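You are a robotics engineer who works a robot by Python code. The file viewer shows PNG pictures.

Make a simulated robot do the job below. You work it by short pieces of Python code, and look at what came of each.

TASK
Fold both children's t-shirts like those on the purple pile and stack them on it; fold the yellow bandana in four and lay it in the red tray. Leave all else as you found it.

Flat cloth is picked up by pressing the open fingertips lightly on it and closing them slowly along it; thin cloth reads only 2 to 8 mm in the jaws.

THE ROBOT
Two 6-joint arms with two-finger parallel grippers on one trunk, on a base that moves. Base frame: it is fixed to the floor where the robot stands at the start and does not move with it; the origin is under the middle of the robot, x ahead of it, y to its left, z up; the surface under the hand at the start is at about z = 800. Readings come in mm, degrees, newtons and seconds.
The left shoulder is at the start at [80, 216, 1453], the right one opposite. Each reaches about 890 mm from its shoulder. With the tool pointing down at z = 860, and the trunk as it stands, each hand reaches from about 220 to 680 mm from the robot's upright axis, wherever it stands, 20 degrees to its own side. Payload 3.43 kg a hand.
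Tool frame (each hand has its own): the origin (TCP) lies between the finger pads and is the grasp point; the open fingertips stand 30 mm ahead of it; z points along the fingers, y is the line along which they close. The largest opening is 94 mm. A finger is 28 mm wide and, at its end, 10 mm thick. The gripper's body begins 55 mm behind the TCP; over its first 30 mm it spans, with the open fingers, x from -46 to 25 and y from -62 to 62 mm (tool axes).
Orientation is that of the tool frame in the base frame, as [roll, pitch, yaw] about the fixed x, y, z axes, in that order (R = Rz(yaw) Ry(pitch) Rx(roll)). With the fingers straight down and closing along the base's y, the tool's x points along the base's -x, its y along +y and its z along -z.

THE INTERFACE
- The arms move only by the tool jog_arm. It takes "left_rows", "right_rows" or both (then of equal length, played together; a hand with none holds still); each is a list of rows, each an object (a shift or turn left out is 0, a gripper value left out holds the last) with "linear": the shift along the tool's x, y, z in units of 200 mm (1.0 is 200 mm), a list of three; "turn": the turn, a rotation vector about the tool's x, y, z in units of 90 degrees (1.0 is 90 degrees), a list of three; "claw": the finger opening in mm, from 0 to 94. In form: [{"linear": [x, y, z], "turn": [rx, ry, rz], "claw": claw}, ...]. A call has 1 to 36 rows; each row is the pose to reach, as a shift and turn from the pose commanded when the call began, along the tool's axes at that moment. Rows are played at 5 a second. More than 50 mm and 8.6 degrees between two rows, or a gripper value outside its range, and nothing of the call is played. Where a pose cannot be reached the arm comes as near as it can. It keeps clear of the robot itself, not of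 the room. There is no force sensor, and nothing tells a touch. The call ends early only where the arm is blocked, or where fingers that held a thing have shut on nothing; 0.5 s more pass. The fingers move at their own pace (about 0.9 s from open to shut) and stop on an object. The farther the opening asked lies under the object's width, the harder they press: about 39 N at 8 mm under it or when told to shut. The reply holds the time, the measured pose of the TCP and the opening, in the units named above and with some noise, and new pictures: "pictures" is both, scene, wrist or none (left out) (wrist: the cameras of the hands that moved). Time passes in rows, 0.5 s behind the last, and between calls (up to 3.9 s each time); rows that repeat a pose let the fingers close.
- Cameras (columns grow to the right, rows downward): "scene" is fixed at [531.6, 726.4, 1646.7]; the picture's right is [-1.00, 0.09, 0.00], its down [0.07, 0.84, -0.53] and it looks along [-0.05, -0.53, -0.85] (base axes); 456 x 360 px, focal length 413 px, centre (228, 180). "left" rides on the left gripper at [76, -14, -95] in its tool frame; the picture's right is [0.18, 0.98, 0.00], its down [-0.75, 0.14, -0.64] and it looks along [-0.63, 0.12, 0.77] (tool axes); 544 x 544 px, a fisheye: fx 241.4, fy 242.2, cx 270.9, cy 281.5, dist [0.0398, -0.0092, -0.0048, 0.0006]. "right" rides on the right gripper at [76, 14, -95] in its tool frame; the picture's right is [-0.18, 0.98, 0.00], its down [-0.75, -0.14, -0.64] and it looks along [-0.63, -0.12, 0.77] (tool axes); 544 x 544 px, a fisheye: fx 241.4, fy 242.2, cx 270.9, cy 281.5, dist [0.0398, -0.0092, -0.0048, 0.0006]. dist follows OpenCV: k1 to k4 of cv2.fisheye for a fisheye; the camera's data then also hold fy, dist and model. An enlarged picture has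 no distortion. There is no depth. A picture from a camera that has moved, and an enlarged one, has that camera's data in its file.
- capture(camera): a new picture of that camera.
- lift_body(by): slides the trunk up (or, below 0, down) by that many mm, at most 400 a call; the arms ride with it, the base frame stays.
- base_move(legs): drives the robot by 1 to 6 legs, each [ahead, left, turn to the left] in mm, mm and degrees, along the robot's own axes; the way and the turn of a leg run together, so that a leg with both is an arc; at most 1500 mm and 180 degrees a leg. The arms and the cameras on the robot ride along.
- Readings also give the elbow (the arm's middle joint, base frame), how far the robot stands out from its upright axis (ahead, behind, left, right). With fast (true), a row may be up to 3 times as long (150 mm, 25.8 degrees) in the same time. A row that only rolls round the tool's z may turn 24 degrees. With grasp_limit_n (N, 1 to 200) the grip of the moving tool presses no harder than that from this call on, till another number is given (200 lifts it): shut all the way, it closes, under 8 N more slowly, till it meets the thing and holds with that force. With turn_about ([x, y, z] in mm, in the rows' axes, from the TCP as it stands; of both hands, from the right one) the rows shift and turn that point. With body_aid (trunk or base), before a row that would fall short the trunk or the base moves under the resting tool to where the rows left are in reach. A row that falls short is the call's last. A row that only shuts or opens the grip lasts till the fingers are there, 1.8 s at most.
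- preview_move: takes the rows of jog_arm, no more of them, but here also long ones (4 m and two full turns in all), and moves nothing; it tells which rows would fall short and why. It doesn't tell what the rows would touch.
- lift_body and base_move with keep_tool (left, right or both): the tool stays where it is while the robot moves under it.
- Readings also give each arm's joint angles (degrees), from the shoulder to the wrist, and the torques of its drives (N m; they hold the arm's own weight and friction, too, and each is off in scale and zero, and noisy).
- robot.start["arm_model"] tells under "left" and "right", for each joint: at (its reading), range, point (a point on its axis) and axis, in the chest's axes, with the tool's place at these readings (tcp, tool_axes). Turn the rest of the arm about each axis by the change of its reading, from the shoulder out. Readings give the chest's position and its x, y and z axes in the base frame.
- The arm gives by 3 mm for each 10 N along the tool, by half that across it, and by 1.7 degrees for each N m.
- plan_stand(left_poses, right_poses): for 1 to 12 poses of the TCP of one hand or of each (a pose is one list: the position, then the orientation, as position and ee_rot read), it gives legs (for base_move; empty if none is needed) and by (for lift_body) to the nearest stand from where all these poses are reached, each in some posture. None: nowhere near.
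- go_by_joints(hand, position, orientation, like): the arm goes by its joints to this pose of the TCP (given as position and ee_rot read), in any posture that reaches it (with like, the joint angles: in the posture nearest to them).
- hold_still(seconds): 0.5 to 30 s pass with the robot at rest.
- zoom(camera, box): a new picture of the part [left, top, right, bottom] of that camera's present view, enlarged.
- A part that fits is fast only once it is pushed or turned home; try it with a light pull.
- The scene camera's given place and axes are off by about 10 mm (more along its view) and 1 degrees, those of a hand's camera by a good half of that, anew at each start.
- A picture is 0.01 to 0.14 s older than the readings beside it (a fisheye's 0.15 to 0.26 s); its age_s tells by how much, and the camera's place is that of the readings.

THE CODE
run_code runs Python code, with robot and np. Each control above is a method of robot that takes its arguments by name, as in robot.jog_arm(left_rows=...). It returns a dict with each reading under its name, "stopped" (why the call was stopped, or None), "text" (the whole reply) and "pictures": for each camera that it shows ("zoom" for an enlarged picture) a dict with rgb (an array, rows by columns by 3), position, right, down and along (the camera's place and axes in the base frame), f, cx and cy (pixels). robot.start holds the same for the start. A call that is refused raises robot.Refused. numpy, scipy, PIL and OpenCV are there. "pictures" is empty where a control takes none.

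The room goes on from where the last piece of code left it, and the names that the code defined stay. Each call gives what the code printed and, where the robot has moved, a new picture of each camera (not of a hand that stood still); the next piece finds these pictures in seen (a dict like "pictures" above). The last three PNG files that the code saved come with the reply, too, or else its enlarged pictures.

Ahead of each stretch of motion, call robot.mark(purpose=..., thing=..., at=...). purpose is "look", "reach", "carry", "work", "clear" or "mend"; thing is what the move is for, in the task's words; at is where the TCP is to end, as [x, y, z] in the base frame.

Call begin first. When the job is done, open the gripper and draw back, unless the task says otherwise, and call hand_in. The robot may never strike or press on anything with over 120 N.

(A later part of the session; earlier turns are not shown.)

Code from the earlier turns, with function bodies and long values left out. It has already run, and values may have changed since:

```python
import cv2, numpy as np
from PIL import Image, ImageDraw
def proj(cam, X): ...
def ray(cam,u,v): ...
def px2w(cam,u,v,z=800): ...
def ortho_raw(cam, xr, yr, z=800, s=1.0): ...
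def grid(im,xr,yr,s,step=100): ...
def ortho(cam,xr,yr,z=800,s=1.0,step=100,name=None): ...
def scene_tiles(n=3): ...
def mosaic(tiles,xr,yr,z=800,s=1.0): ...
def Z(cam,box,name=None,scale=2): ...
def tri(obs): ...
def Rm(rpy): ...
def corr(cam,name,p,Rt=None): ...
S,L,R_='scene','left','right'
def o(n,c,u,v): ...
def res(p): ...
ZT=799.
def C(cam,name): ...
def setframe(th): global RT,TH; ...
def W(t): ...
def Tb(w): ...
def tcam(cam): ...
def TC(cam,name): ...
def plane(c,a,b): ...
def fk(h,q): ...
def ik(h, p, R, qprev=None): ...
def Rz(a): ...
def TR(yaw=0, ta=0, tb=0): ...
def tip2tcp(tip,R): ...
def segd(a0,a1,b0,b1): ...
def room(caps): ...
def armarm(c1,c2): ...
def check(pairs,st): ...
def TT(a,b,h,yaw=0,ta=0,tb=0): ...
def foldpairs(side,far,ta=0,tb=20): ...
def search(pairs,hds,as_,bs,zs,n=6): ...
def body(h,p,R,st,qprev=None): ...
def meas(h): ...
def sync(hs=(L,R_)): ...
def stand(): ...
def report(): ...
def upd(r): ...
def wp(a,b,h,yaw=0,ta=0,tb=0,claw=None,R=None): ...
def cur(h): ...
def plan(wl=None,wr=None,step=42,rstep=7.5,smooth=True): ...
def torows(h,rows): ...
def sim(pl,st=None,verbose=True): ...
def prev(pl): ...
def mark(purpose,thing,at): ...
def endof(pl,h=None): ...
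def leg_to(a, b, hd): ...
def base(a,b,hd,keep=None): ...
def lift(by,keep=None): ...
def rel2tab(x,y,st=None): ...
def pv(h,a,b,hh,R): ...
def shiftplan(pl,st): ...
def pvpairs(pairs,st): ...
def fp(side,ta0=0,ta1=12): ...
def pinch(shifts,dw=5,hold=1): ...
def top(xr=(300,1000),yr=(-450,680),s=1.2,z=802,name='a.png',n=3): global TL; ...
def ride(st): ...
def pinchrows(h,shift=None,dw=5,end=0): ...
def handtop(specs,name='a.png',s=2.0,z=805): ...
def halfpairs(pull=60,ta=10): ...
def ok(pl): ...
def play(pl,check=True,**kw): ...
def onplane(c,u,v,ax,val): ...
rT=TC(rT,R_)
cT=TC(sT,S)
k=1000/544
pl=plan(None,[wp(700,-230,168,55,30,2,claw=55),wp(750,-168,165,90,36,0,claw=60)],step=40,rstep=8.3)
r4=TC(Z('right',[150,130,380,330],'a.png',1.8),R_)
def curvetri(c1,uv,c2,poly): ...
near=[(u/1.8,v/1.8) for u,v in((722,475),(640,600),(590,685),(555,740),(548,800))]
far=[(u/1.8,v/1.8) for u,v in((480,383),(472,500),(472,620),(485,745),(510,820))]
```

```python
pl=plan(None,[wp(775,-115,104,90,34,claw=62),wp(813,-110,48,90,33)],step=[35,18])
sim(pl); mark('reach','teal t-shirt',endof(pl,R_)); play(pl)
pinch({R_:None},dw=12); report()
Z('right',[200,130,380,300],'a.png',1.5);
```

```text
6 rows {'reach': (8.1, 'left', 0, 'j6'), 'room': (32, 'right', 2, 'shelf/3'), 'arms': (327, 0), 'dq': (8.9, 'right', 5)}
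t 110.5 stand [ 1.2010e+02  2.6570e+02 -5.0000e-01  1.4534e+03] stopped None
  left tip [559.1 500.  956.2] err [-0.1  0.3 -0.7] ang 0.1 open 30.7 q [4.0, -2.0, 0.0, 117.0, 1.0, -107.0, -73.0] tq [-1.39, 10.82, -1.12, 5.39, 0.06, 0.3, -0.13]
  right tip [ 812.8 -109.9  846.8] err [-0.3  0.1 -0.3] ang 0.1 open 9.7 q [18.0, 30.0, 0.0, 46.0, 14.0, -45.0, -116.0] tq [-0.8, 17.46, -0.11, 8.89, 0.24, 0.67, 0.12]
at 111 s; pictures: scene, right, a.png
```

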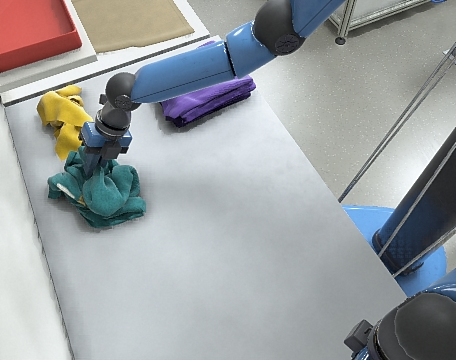

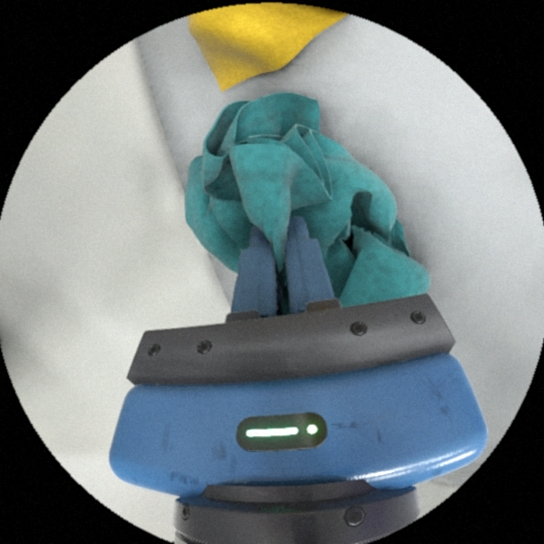

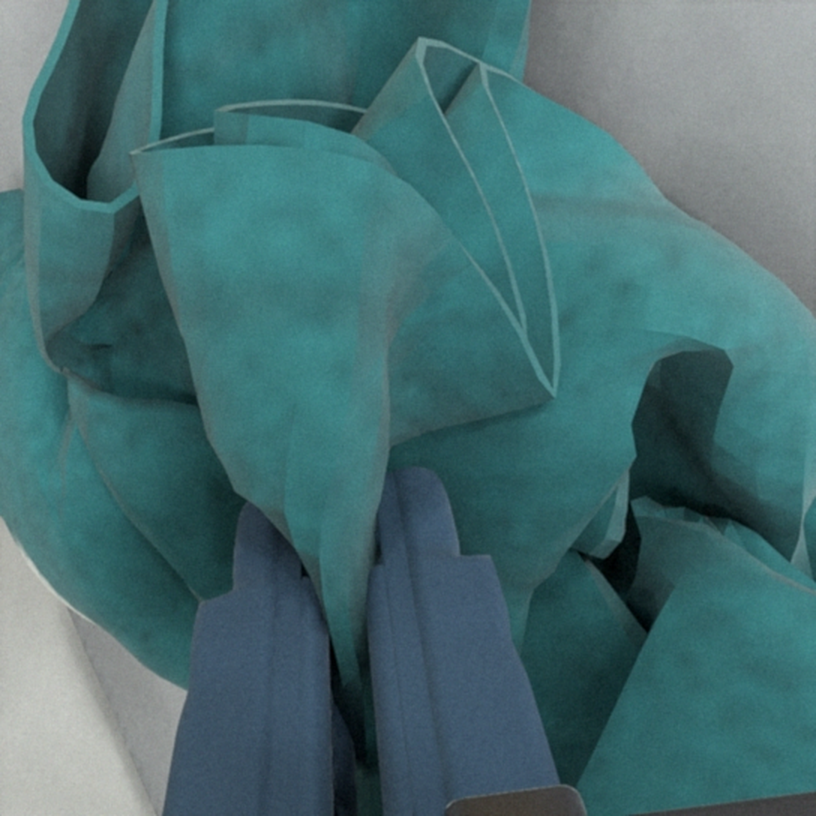

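```python
def Rdir(z,xh):
    z=np.array(z,float); z/=np.linalg.norm(z); x=np.array(xh,float); x-=z*(x@z); x/=np.linalg.norm(x); return np.stack([x,np.cross(z,x),z],1)
def dirv(az,el): return np.array([np.cos(np.radians(el))*np.cos(np.radians(az)),np.cos(np.radians(el))*np.sin(np.radians(az)),np.sin(np.radians(el))])
def RH(az,el,roll=0): return Rdir(dirv(az,el),[0,0,1])@Rz(roll)   # camera on top at roll 0
pl=plan([wp(565,495,165,-65,14,-5,claw=45),wp(575,480,200,R=RH(-50,-55)),wp(585,455,255,R=RH(-48,-35)),wp(590,430,290,R=RH(-48,-22),claw=70)],
        [wp(785,-70,95,90,38),wp(745,30,190,90,44),wp(715,120,330,90,52),wp(700,160,470,90,60)],step=38,rstep=8.3)
sim(pl); mark('carry','teal t-shirt',endof(pl,R_)); play(pl); report()
```

```text
31 rows {'reach': (-6.4, 'left', 14, 'j7'), 'room': (12, 'left', 26, 'left wall/3'), 'arms': (281, 29), 'dq': (350.9, 'left', 14)}
left hand would fall short: row 15, 16, 17, 18, 19, 20, 21, 22, 23, 24, 25, 26, 27, 28, 29, 30, 31 (row 15: joint 6 at its end (1 is at the shoulder); short by 1.0 mm and 8.0 degrees; another posture of the arm reaches the last pose; with body_aid the robot looks for a place from which the rows are in reach)
Traceback (most recent call last):
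  File "code57", line 8, in <module>
    sim(pl); mark('carry','teal t-shirt',endof(pl,R_)); play(pl); report()
                                                        ~~~~^^^^
  File "code42", line 12, in play
    if check and not ok(part): raise Exception('preview fails')
                               ^^^^^^^^^^^^^^^^^^^^^^^^^^^^^^^^
Exception: preview fails
at 111 s; pictures: scene
```

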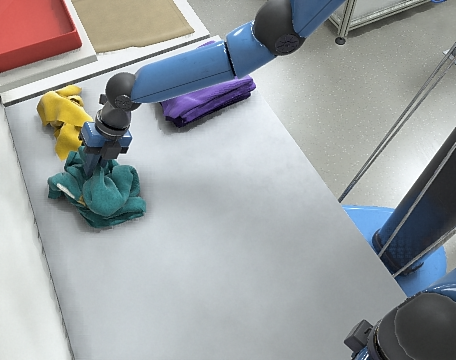

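```python
def RH(az,el,roll=0): return Rdir(dirv(az,el),[0,0,-1])@Rz(roll)   # camera below at roll 0
pl=plan([wp(562,485,165,-62,14,-7,claw=45),wp(572,455,190,R=RH(-42,-55)),wp(585,425,225,R=RH(-45,-36)),wp(595,400,260,R=RH(-48,-20),claw=70)],
        [wp(785,-70,95,90,38),wp(745,30,190,90,44),wp(715,120,330,90,52),wp(700,160,470,90,60)],step=38,rstep=8.3)
sim(pl); mark('carry','teal t-shirt',endof(pl,R_)); play(pl); report()
```

```text
15 rows {'reach': (10.5, 'left', 0, 'j6'), 'room': (46, 'left', 14, 'left wall/3'), 'arms': (273, 12), 'dq': (11.5, 'right', 1)}
t 114.2 stand [ 1.2050e+02  2.6570e+02 -5.0000e-01  1.4534e+03] stopped None
  left tip [ 595.2  399.8 1058. ] err [ 0.2 -0.3 -0.8] ang 0.6 open 69.7 q [19.0, -15.0, 0.0, 120.0, 63.0, -74.0, -67.0] tq [-2.06, 5.1, -1.23, 5.7, 0.79, 0.83, -0.13]
  right tip [ 698.2  159.7 1267.5] err [-1.7 -0.2 -1.3] ang 0.4 open 9.0 q [-21.0, 17.0, 0.0, 136.0, -18.0, -95.0, -81.0] tq [-0.22, 12.13, -0.09, 6.35, 0.1, 1.61, 0.2]
at 115 s; pictures: scene, right, left
```

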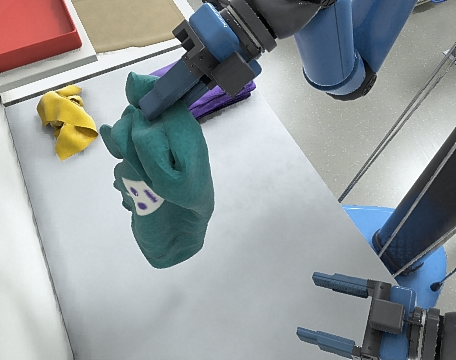

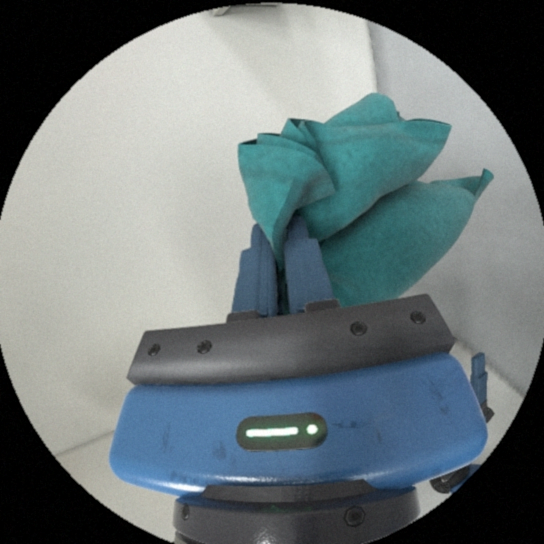

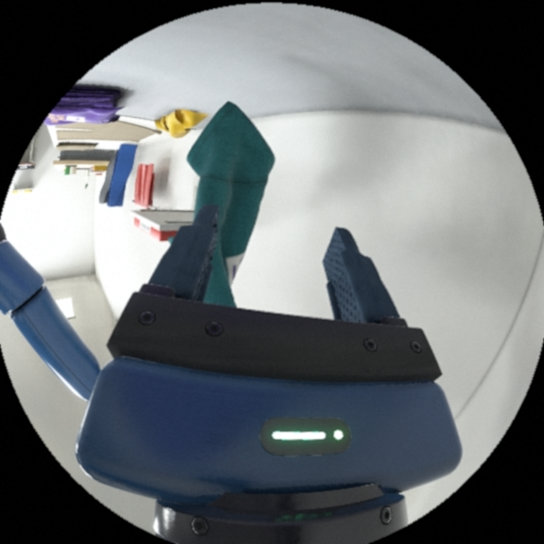

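```python
def ZZ(h,box,name,scale,rot=0):
    z=robot.zoom(camera=h,box=box)['pictures']['zoom']; c=TC(z,h)
    im=Image.fromarray(z['rgb']); im=im.resize((int(im.width*scale),int(im.height*scale)),Image.LANCZOS); im.save(name); c['k']=scale; return c
def T2(*obs): return tri([(c,u/c['k'],v/c['k']) for c,u,v in obs])
s_=ZZ(S,[50,60,290,280],'a.png',2.4); r_=ZZ(R_,[230,70,500,320],'b.png',1.8); l_=ZZ(L,[150,90,310,320],'c.png',1.8)
```

```text
at 116 s; pictures: a.png, b.png, c.png
```

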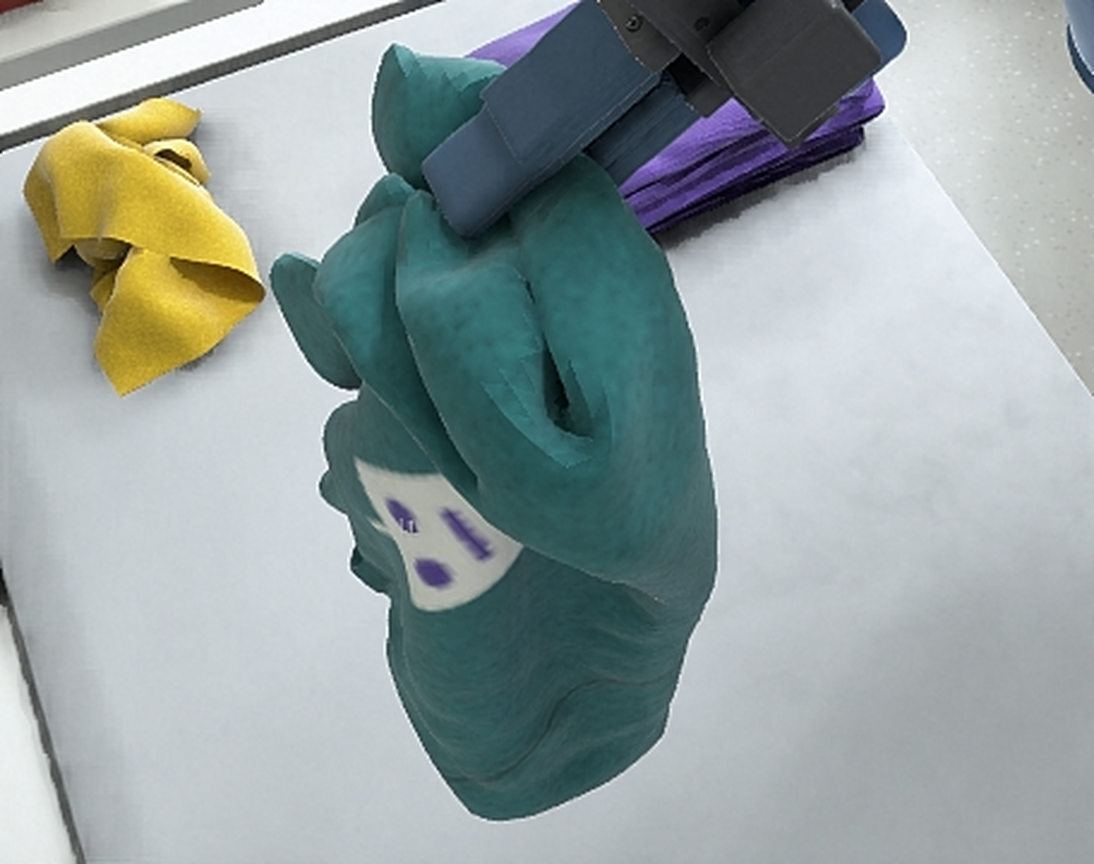

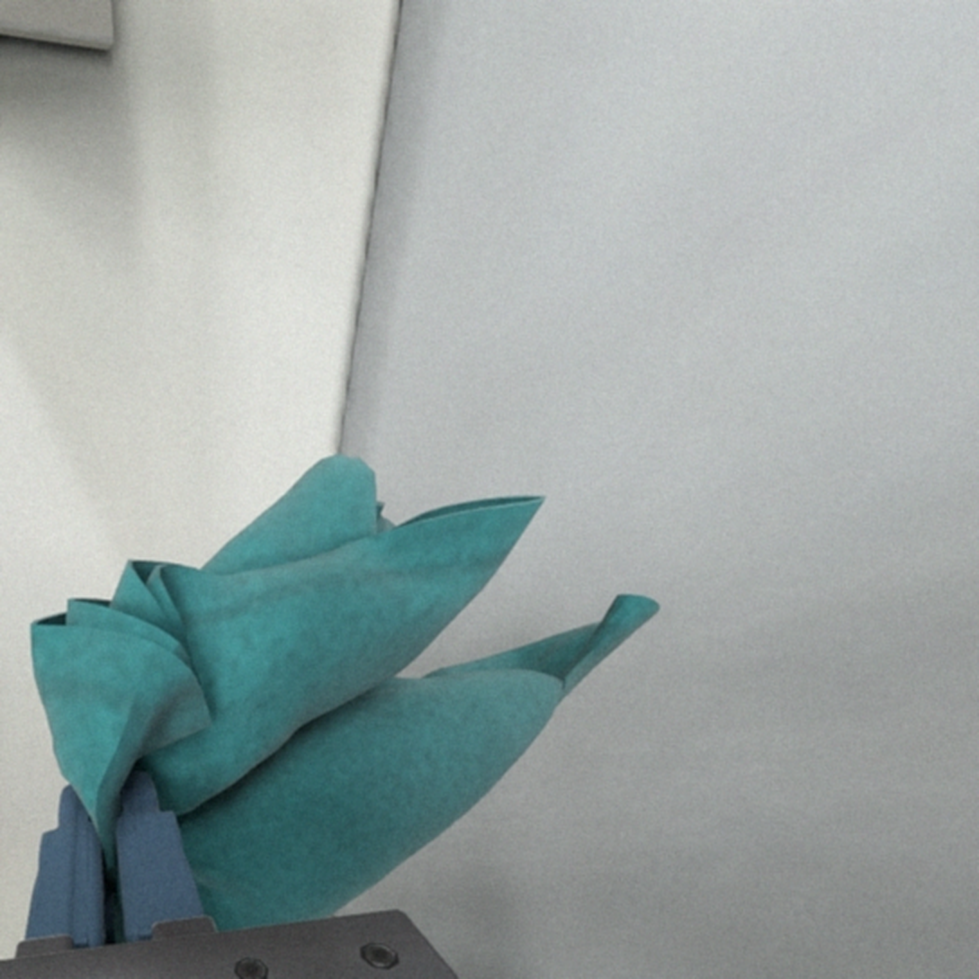

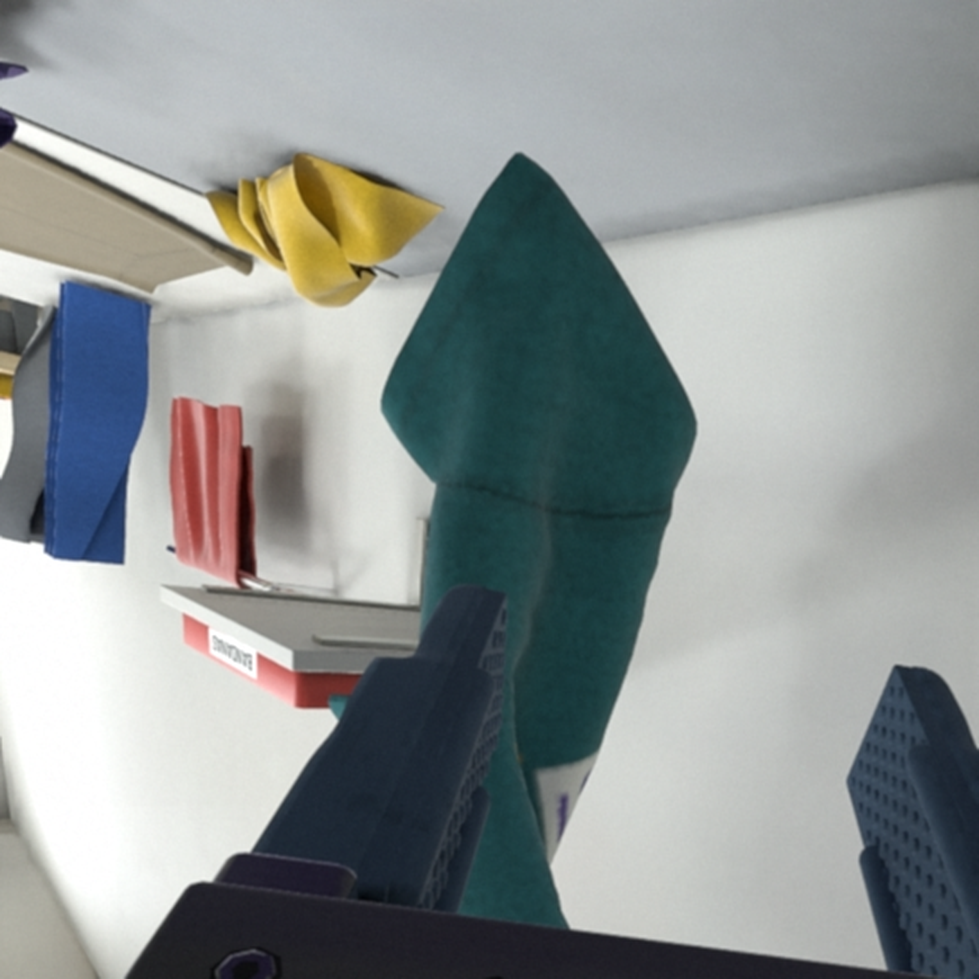

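```python
print('lobe',T2((s_,280,262),(r_,345,457)))
print('K1',T2((s_,395,45),(r_,32,622)))
print('H2?',T2((l_,330,700),(r_,545,497)))
print('tip',T2((l_,518,153),(r_,660,605)),T2((l_,518,153),(s_,490,820)),T2((l_,383,403),(r_,660,605)),T2((l_,383,403),(s_,665,735)))
r_2=ZZ(R_,[232,85,410,215],'a.png',1.8); s_2=ZZ(S,[92,105,172,215],'b.png',2.4)
```

```text
lobe (array([ 739.3,   63.9, 1142.4]), array([21.6, 21.6]))
K1 (array([ 697.4,   96.3, 1279.8]), array([1.6, 1.6]))
H2? (array([ 658.1,   96.6, 1131.2]), array([0.9, 0.9]))
tip (array([680.2, 176.6, 897.8]), array([7.7, 7.7])) (array([738.9, 160.3, 875. ]), array([34.4, 34.4])) (array([652.3, 152.2, 994.3]), array([0.6, 0.6])) (array([656.7, 210.5, 991. ]), array([31.2, 31.2]))
at 116 s; pictures: a.png, b.png
```

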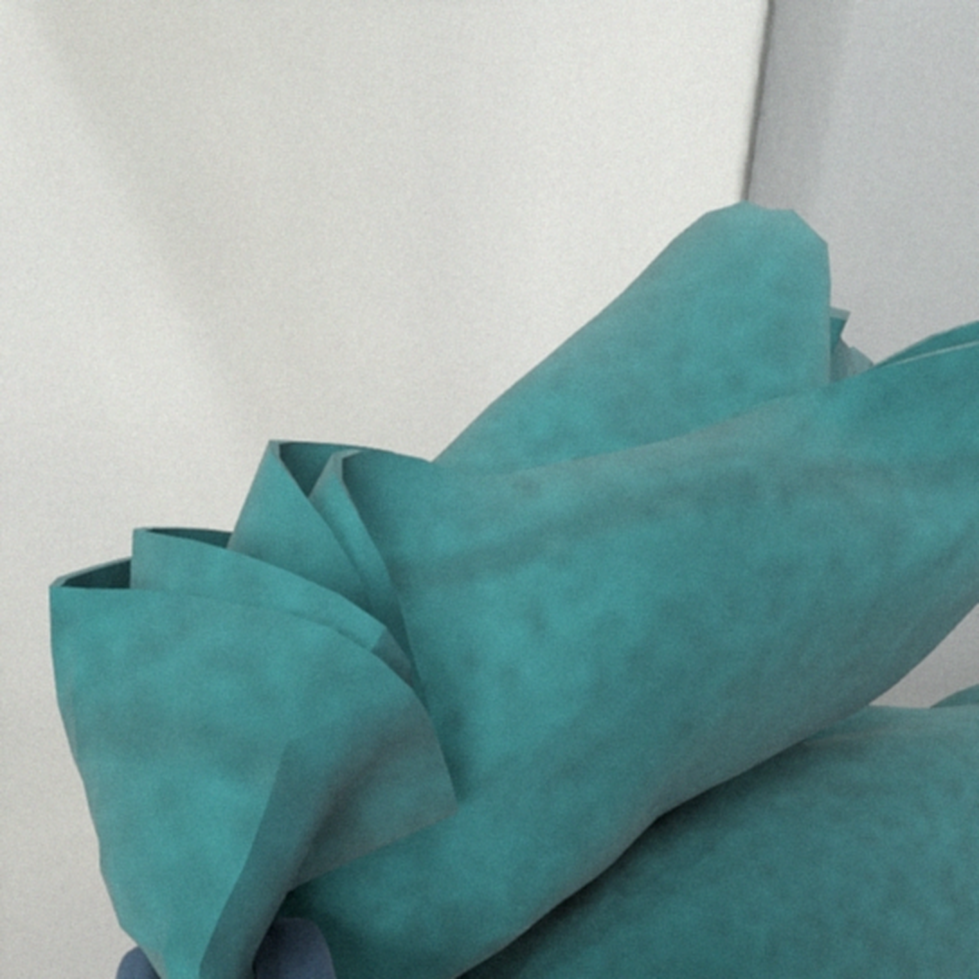

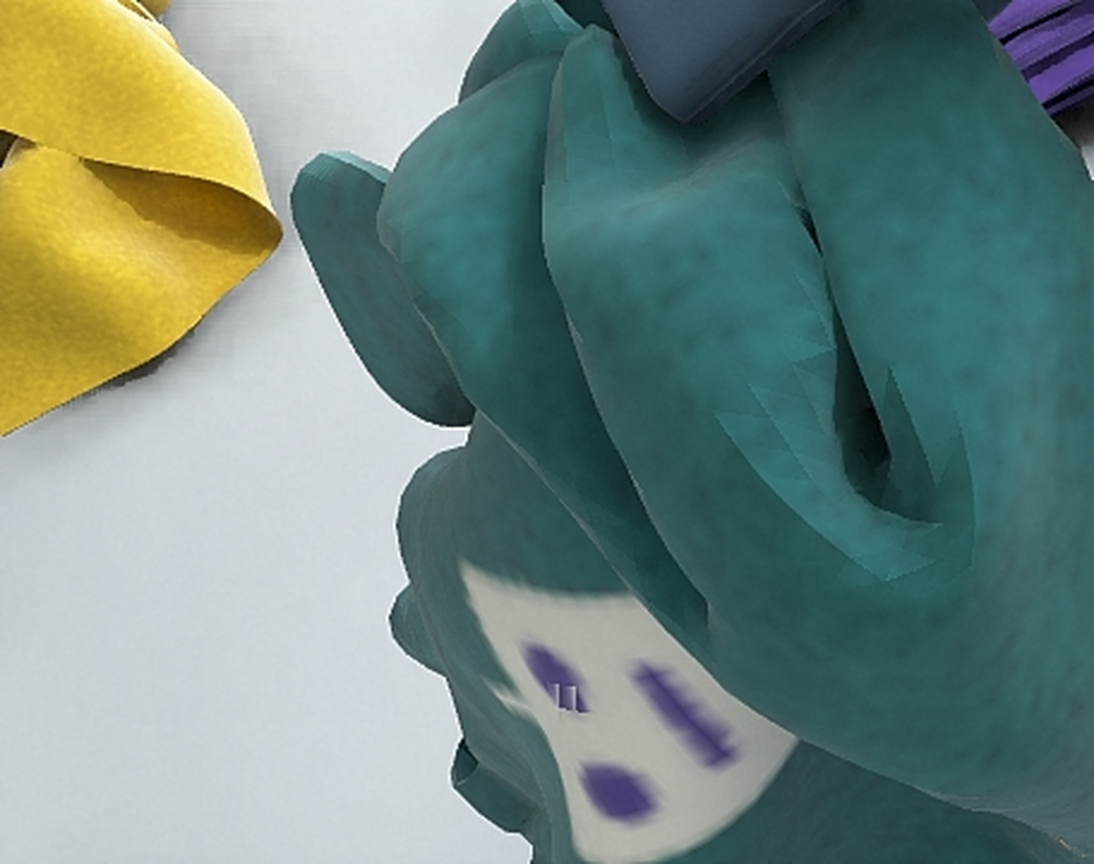

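```python
pl=plan([wp(600,385,275,R=RH(-46,-10)),wp(605,370,290,R=RH(-45,0))],[wp(700,140,462,0,54,2),wp(700,120,455,-90,52,6)],step=38,rstep=8.4)
sim(pl); mark('work','teal t-shirt',endof(pl,R_)); play(pl); report()
s_=ZZ(S,[50,50,290,270],'a.png',2.4); r_=ZZ(R_,[60,70,400,320],'b.png',1.8); l_=ZZ(L,[150,90,370,320],'c.png',1.8)
```

```text
22 rows {'reach': (10.9, 'right', 21, 'j4'), 'room': (47, 'left', 0, 'left wall/3'), 'arms': (252, 16), 'dq': (8.2, 'right', 11)}
right hand would fall short: row 22 (row 22: joint 6 at its end (1 is at the shoulder); short by 2.0 mm and 90.0 degrees; another posture of the arm reaches the last pose; with body_aid the robot looks for a place from which the rows are in reach)
Traceback (most recent call last):
  File "code61", line 3, in <module>
    sim(pl); mark('work','teal t-shirt',endof(pl,R_)); play(pl); report()
                                                       ~~~~^^^^
  File "code42", line 12, in play
    if check and not ok(part): raise Exception('preview fails')
                               ^^^^^^^^^^^^^^^^^^^^^^^^^^^^^^^^
Exception: preview fails
at 116 s; pictures: scene
```

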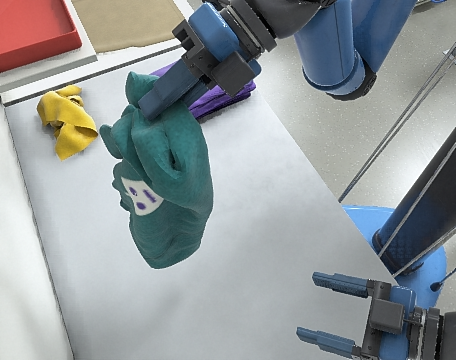

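```python
pl=plan([wp(600,385,275,R=RH(-46,-10)),wp(605,370,290,R=RH(-45,0))],[wp(700,140,462,5,54,2),wp(700,120,455,-78,52,6)],step=38,rstep=8.4)
sim(pl); mark('work','teal t-shirt',endof(pl,R_)); play(pl); report()
s_=ZZ(S,[50,50,290,270],'a.png',2.4); r_=ZZ(R_,[60,70,400,320],'b.png',1.8); l_=ZZ(L,[150,90,370,320],'c.png',1.8)
```

```text
22 rows {'reach': (10.9, 'right', 21, 'j4'), 'room': (47, 'left', 0, 'left wall/3'), 'arms': (252, 17), 'dq': (7.6, 'right', 10)}
t 121.0 stand [ 1.2030e+02  2.6560e+02 -5.0000e-01  1.4534e+03] stopped None
  left tip [ 604.7  370.1 1087.8] err [-0.3  0.1 -1.1] ang 0.1 open 69.7 q [14.0, -18.0, 0.0, 113.0, 87.0, -58.0, -84.0] tq [-1.37, 5.01, -1.14, 5.73, 0.9, 0.24, -0.15]
  right tip [ 698.9  119.7 1252.7] err [-1.  -0.3 -1.2] ang 0.2 open 8.4 q [-9.0, 19.0, 0.0, 136.0, -2.0, -103.0, 85.0] tq [-0.99, 13.41, -0.01, 6.63, 0.05, 1.42, 0.32]
at 122 s; pictures: scene, right, left, a.png, b.png, c.png
```

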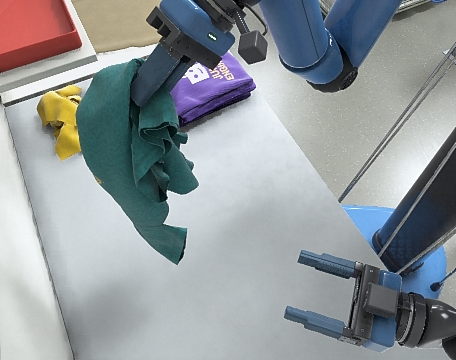

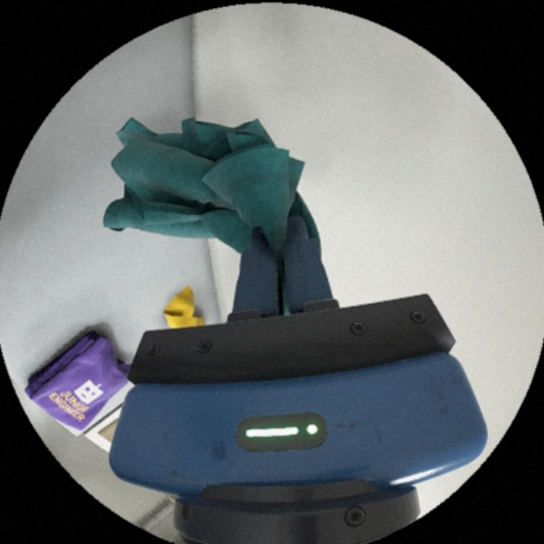

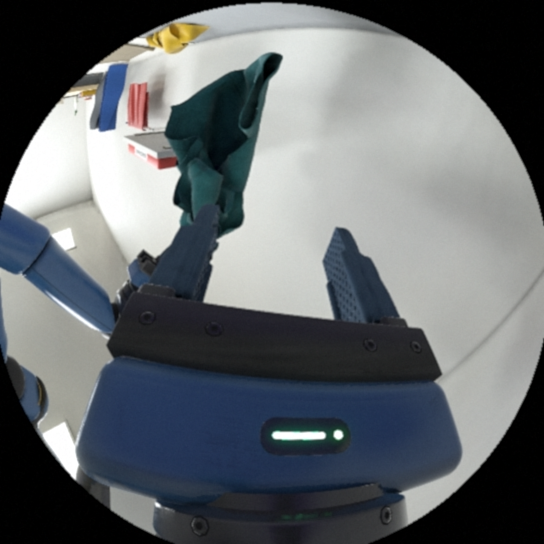

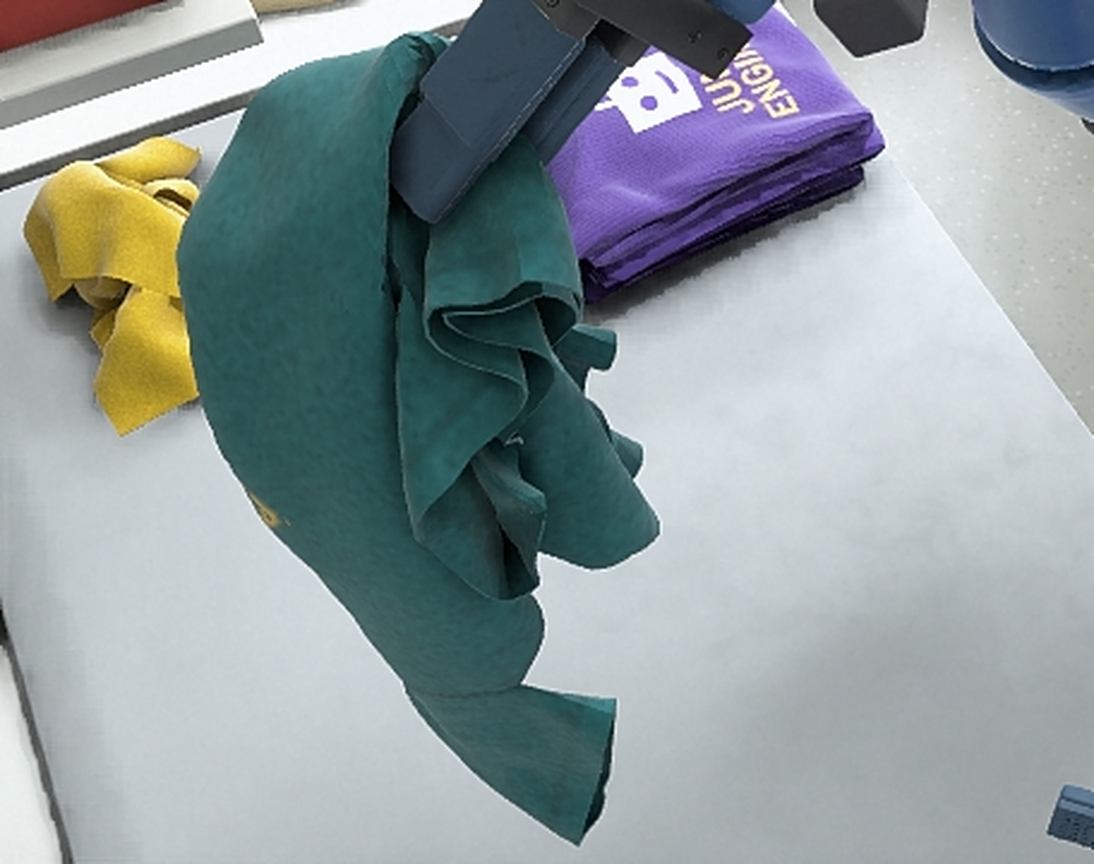

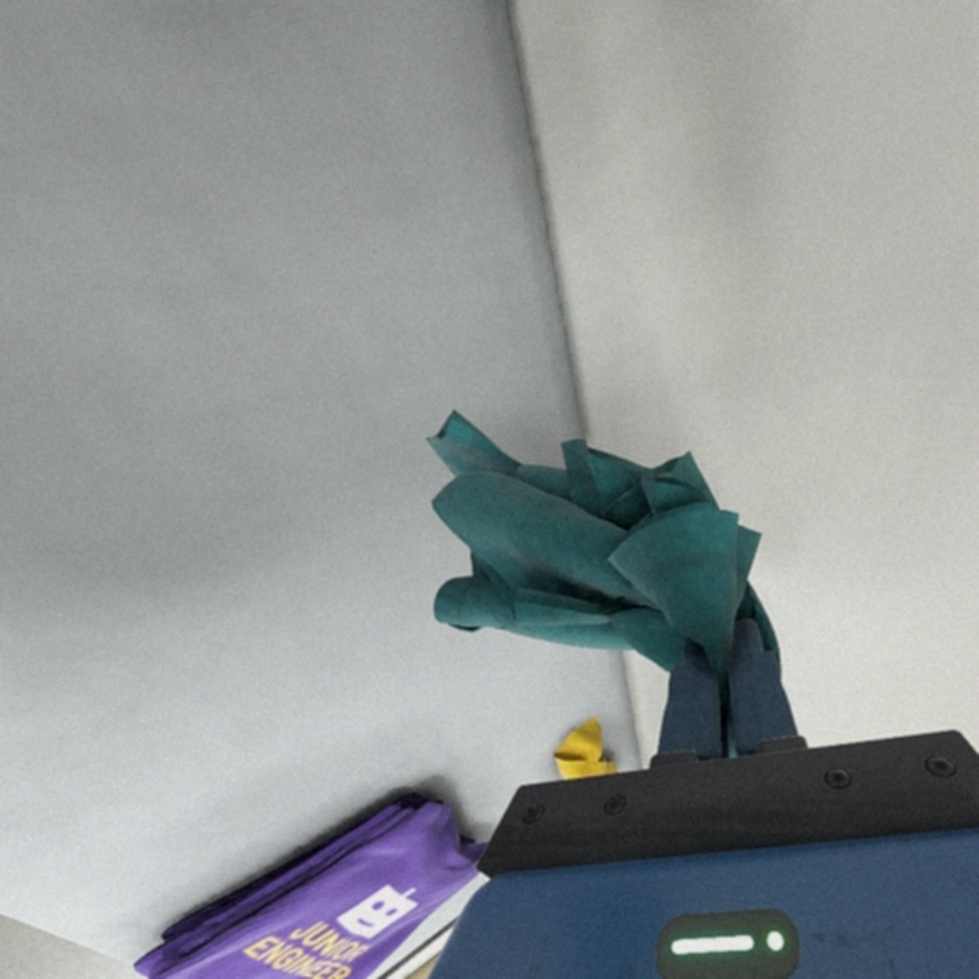

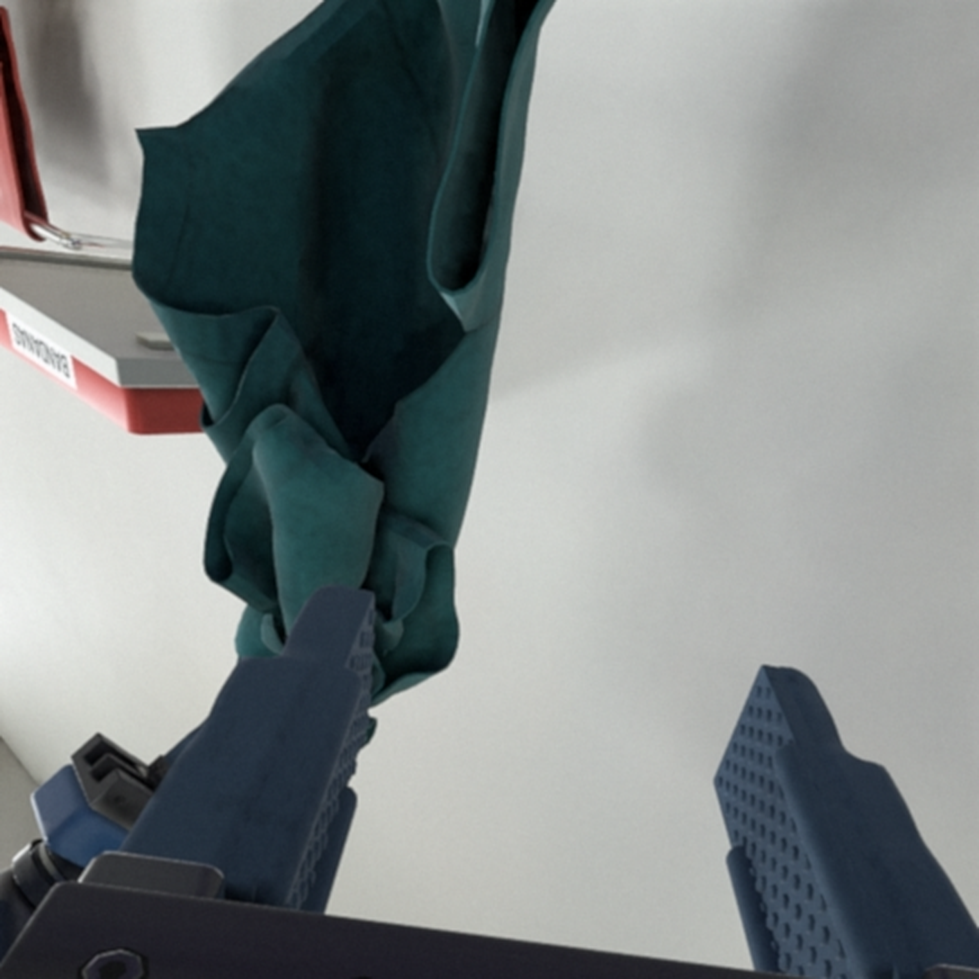

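```python
s_2=ZZ(S,[118,112,198,208],'a.png',2.6); l_2=ZZ(L,[168,160,258,250],'b.png',1.8); r_2=ZZ(R_,[165,100,315,240],'c.png',1.8)
```

```text
at 122 s; pictures: a.png, b.png, c.png
```

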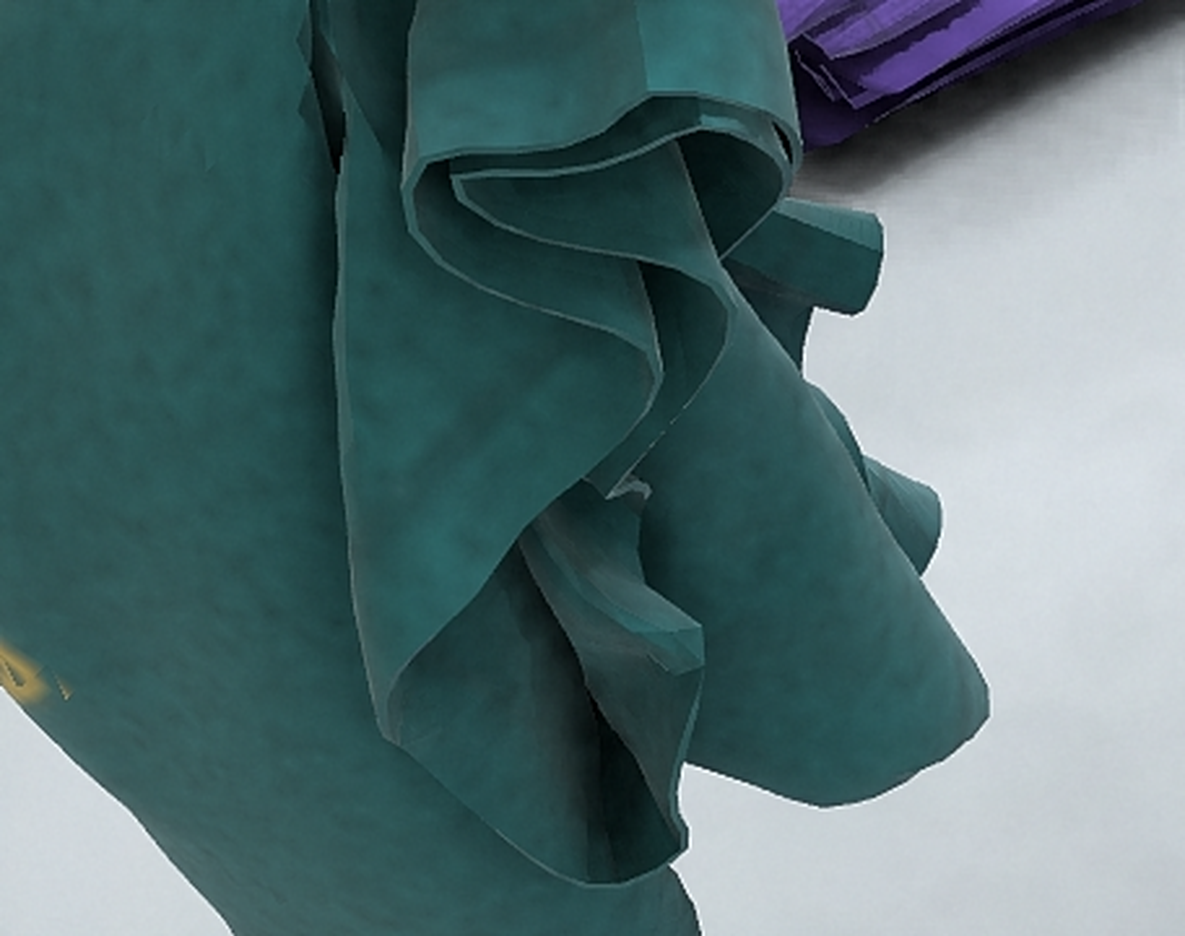

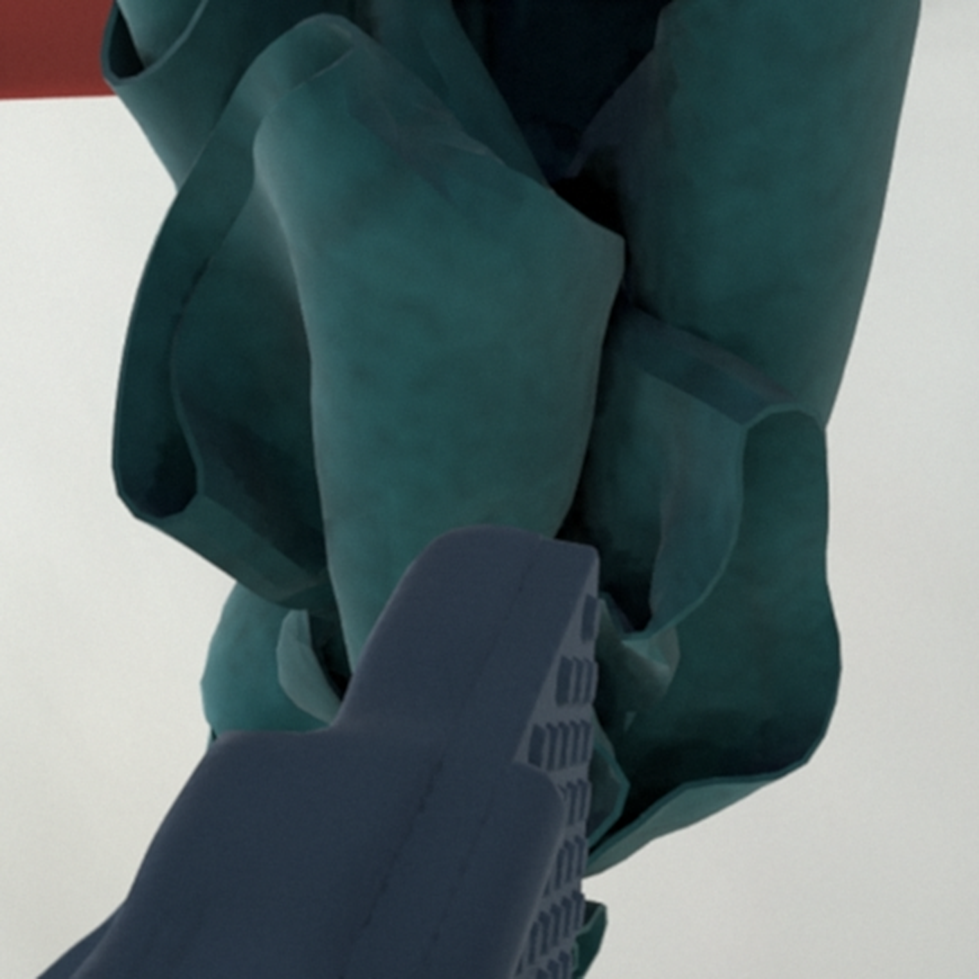

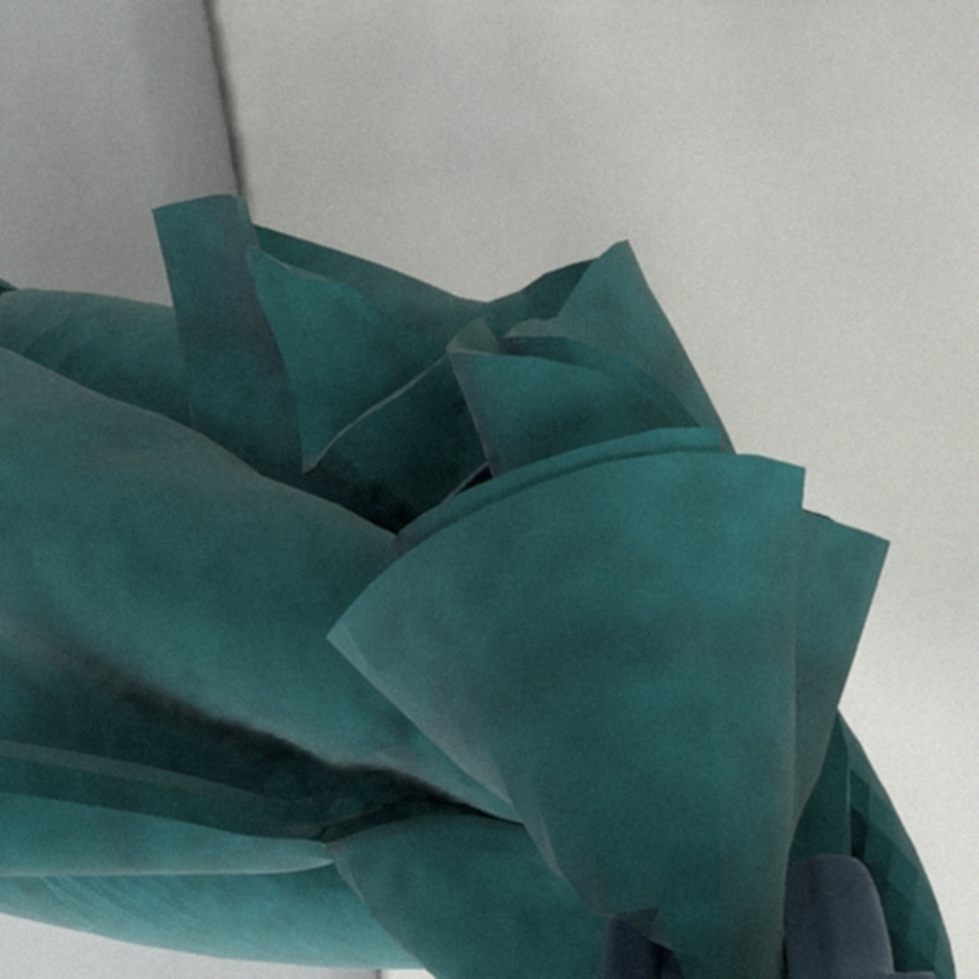

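```python
def cv(c1,uv,c2,poly): return curvetri(c1,(uv[0]/c1['k'],uv[1]/c1['k']),c2,[(u/c2['k'],v/c2['k']) for u,v in poly])
print('Hx a',T2((l_2,750,422),(r_2,155,210)),T2((l_2,822,425),(r_2,240,197)))
print('Hx s',T2((l_2,750,422),(s_2,686,845)),T2((l_2,822,425),(s_2,600,883)))
print('front bend',T2((l_2,810,765),(s_2,388,738),(r_2,627,241)))
print('back bend',T2((l_2,632,640),(s_2,702,645),(r_2,308,470)))
for uv in((720,410),(660,378),(620,345)): print('seam',cv(l_2,uv,r_2,[(155,210),(175,320),(192,420),(215,520)]))
```

```text
Hx a (array([ 713.1,  200.7, 1139. ]), array([1.1, 1.1])) (array([ 726.1,  202.4, 1140.6]), array([1.5, 1.5]))
Hx s (array([ 711.5,  200.9, 1138. ]), array([0.1, 0.1])) (array([ 724.6,  201.9, 1139.6]), array([0., 0.]))
front bend (array([ 741.2,  198.3, 1200.7]), array([5.8, 6.7, 2.5]))
back bend (array([ 703.1,  183. , 1175.1]), array([ 4.4,  9.8, 11.3]))
seam (array([ 713.2,  192. , 1139.9]), np.float64(0.0))
seam (array([ 712.3,  178.5, 1140.1]), np.float64(0.0))
seam (array([ 712.8,  167.6, 1139.3]), np.float64(0.1))
at 122 s; pictures: none, as the robot has not moved
```

```python
print('lobe',cv(l_2,(622,245),s_2,[(640,560),(690,765),(820,805),(985,715)]),cv(l_2,(600,400),s_2,[(640,480),(640,560),(690,765),(820,805)]))
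Rg=RH(-82,0)
g=np.array([720,176,1152-ZT]); d=Rg[:,2]
pl=plan([wp(680,310,335,R=RH(-68,0),claw=56),wp(*(g-55*d),R=Rg,claw=50)],step=35,rstep=8.3)
sim(pl); mark('reach','teal t-shirt',tip2tcp(g+[0,0,ZT],Rg)); play(pl); report()
l_3=ZZ(L,[170,90,380,320],'a.png',1.8); s_3=ZZ(S,[100,100,240,240],'b.png',2.4)
```

```text
lobe (array([ 703.9,  178.5, 1120.3]), np.float64(0.0)) (array([ 703.4,  175.6, 1143.7]), np.float64(0.1))
7 rows {'reach': (10.9, 'right', 6, 'j4'), 'room': (69, 'left', 1, 'left wall/3'), 'arms': (130, 6), 'dq': (6.2, 'left', 1)}
t 124.6 stand [ 1.1980e+02  2.6610e+02 -5.0000e-01  1.4534e+03] stopped None
  left tip [ 711.8  230.5 1150.5] err [-0.5  0.  -1.5] ang 0.1 open 51.9 q [-2.0, 20.0, 0.0, 81.0, 88.0, -80.0, -79.0] tq [-1.37, 20.32, -1.07, 5.63, 0.95, 0.52, -0.07]
  right tip [ 698.2  120.4 1253. ] err [-1.8  0.4 -1. ] ang 0.4 open 8.4 q [-9.0, 19.0, 0.0, 136.0, -2.0, -103.0, 85.0] tq [-0.68, 12.75, 0.29, 6.76, 0.1, 1.32, 0.37]
at 126 s; pictures: scene, left, a.png, b.png
```

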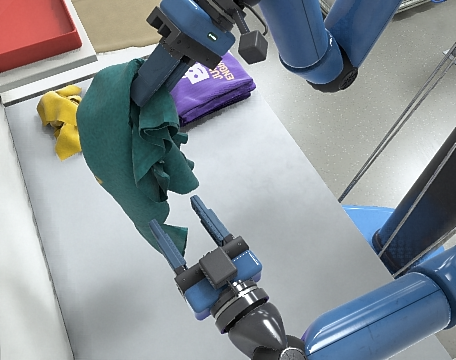

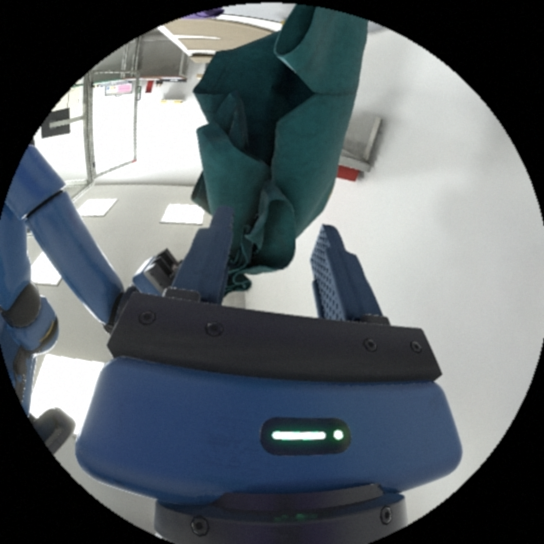

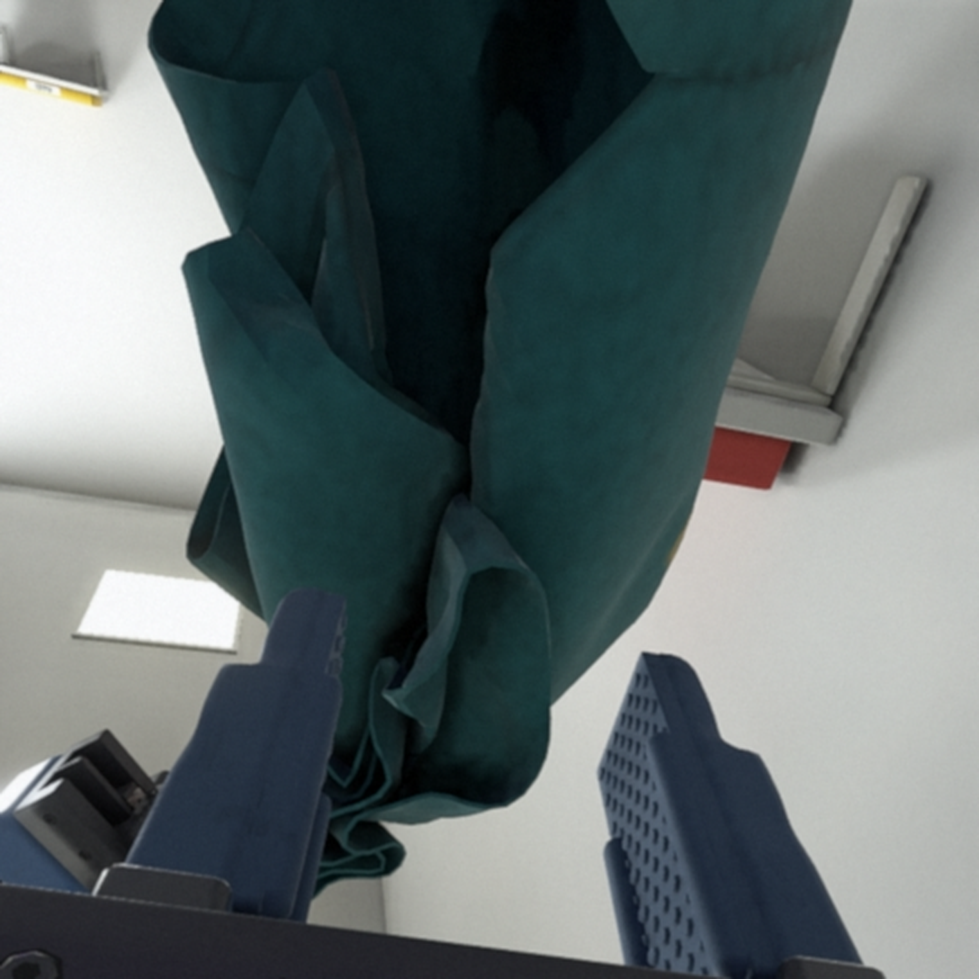

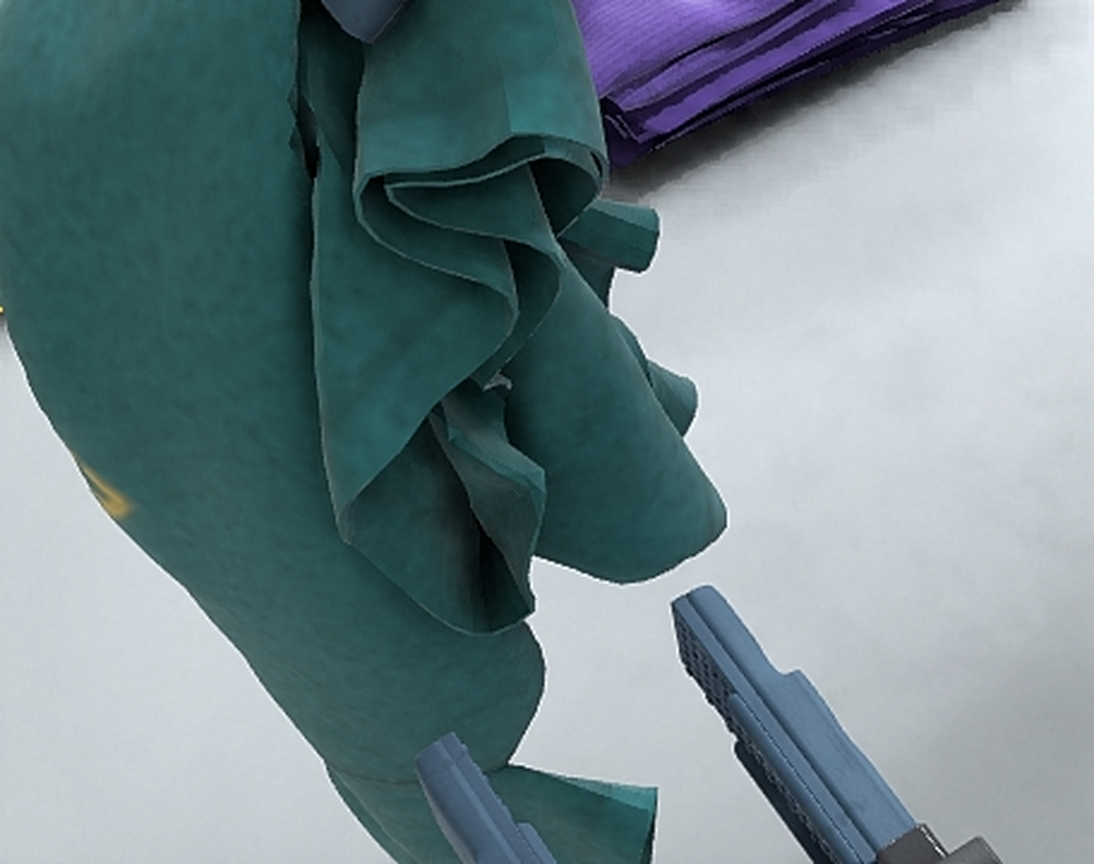

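```python
pl=plan([wp(719,205,353,R=Rg,claw=44),wp(722,178,353,R=Rg,claw=44)],step=[20,14])
play(pl); pinch({L:None},dw=10); report()
l_3=ZZ(L,[190,110,360,300],'a.png',1.8); s_3=ZZ(S,[100,100,240,240],'b.png',2.4)
```

```text
t 136.1 stand [ 1.2030e+02  2.6570e+02 -5.0000e-01  1.4534e+03] stopped None
  left tip [ 722.4  177.3 1149.7] err [ 0.5 -0.7 -2.1] ang 0.5 open 3.6 q [-8.0, 23.0, 0.0, 77.0, 87.0, -74.0, -80.0] tq [-1.48, 21.94, -0.83, 5.29, 0.98, 0.42, -0.13]
  right tip [ 698.6  119.9 1252.8] err [-1.4 -0.1 -1.2] ang 0.4 open 8.4 q [-9.0, 19.0, 0.0, 136.0, -2.0, -103.0, 85.0] tq [-0.43, 12.44, 0.1, 6.51, 0.16, 1.29, 0.33]
at 136 s; pictures: scene, left, a.png, b.png
```

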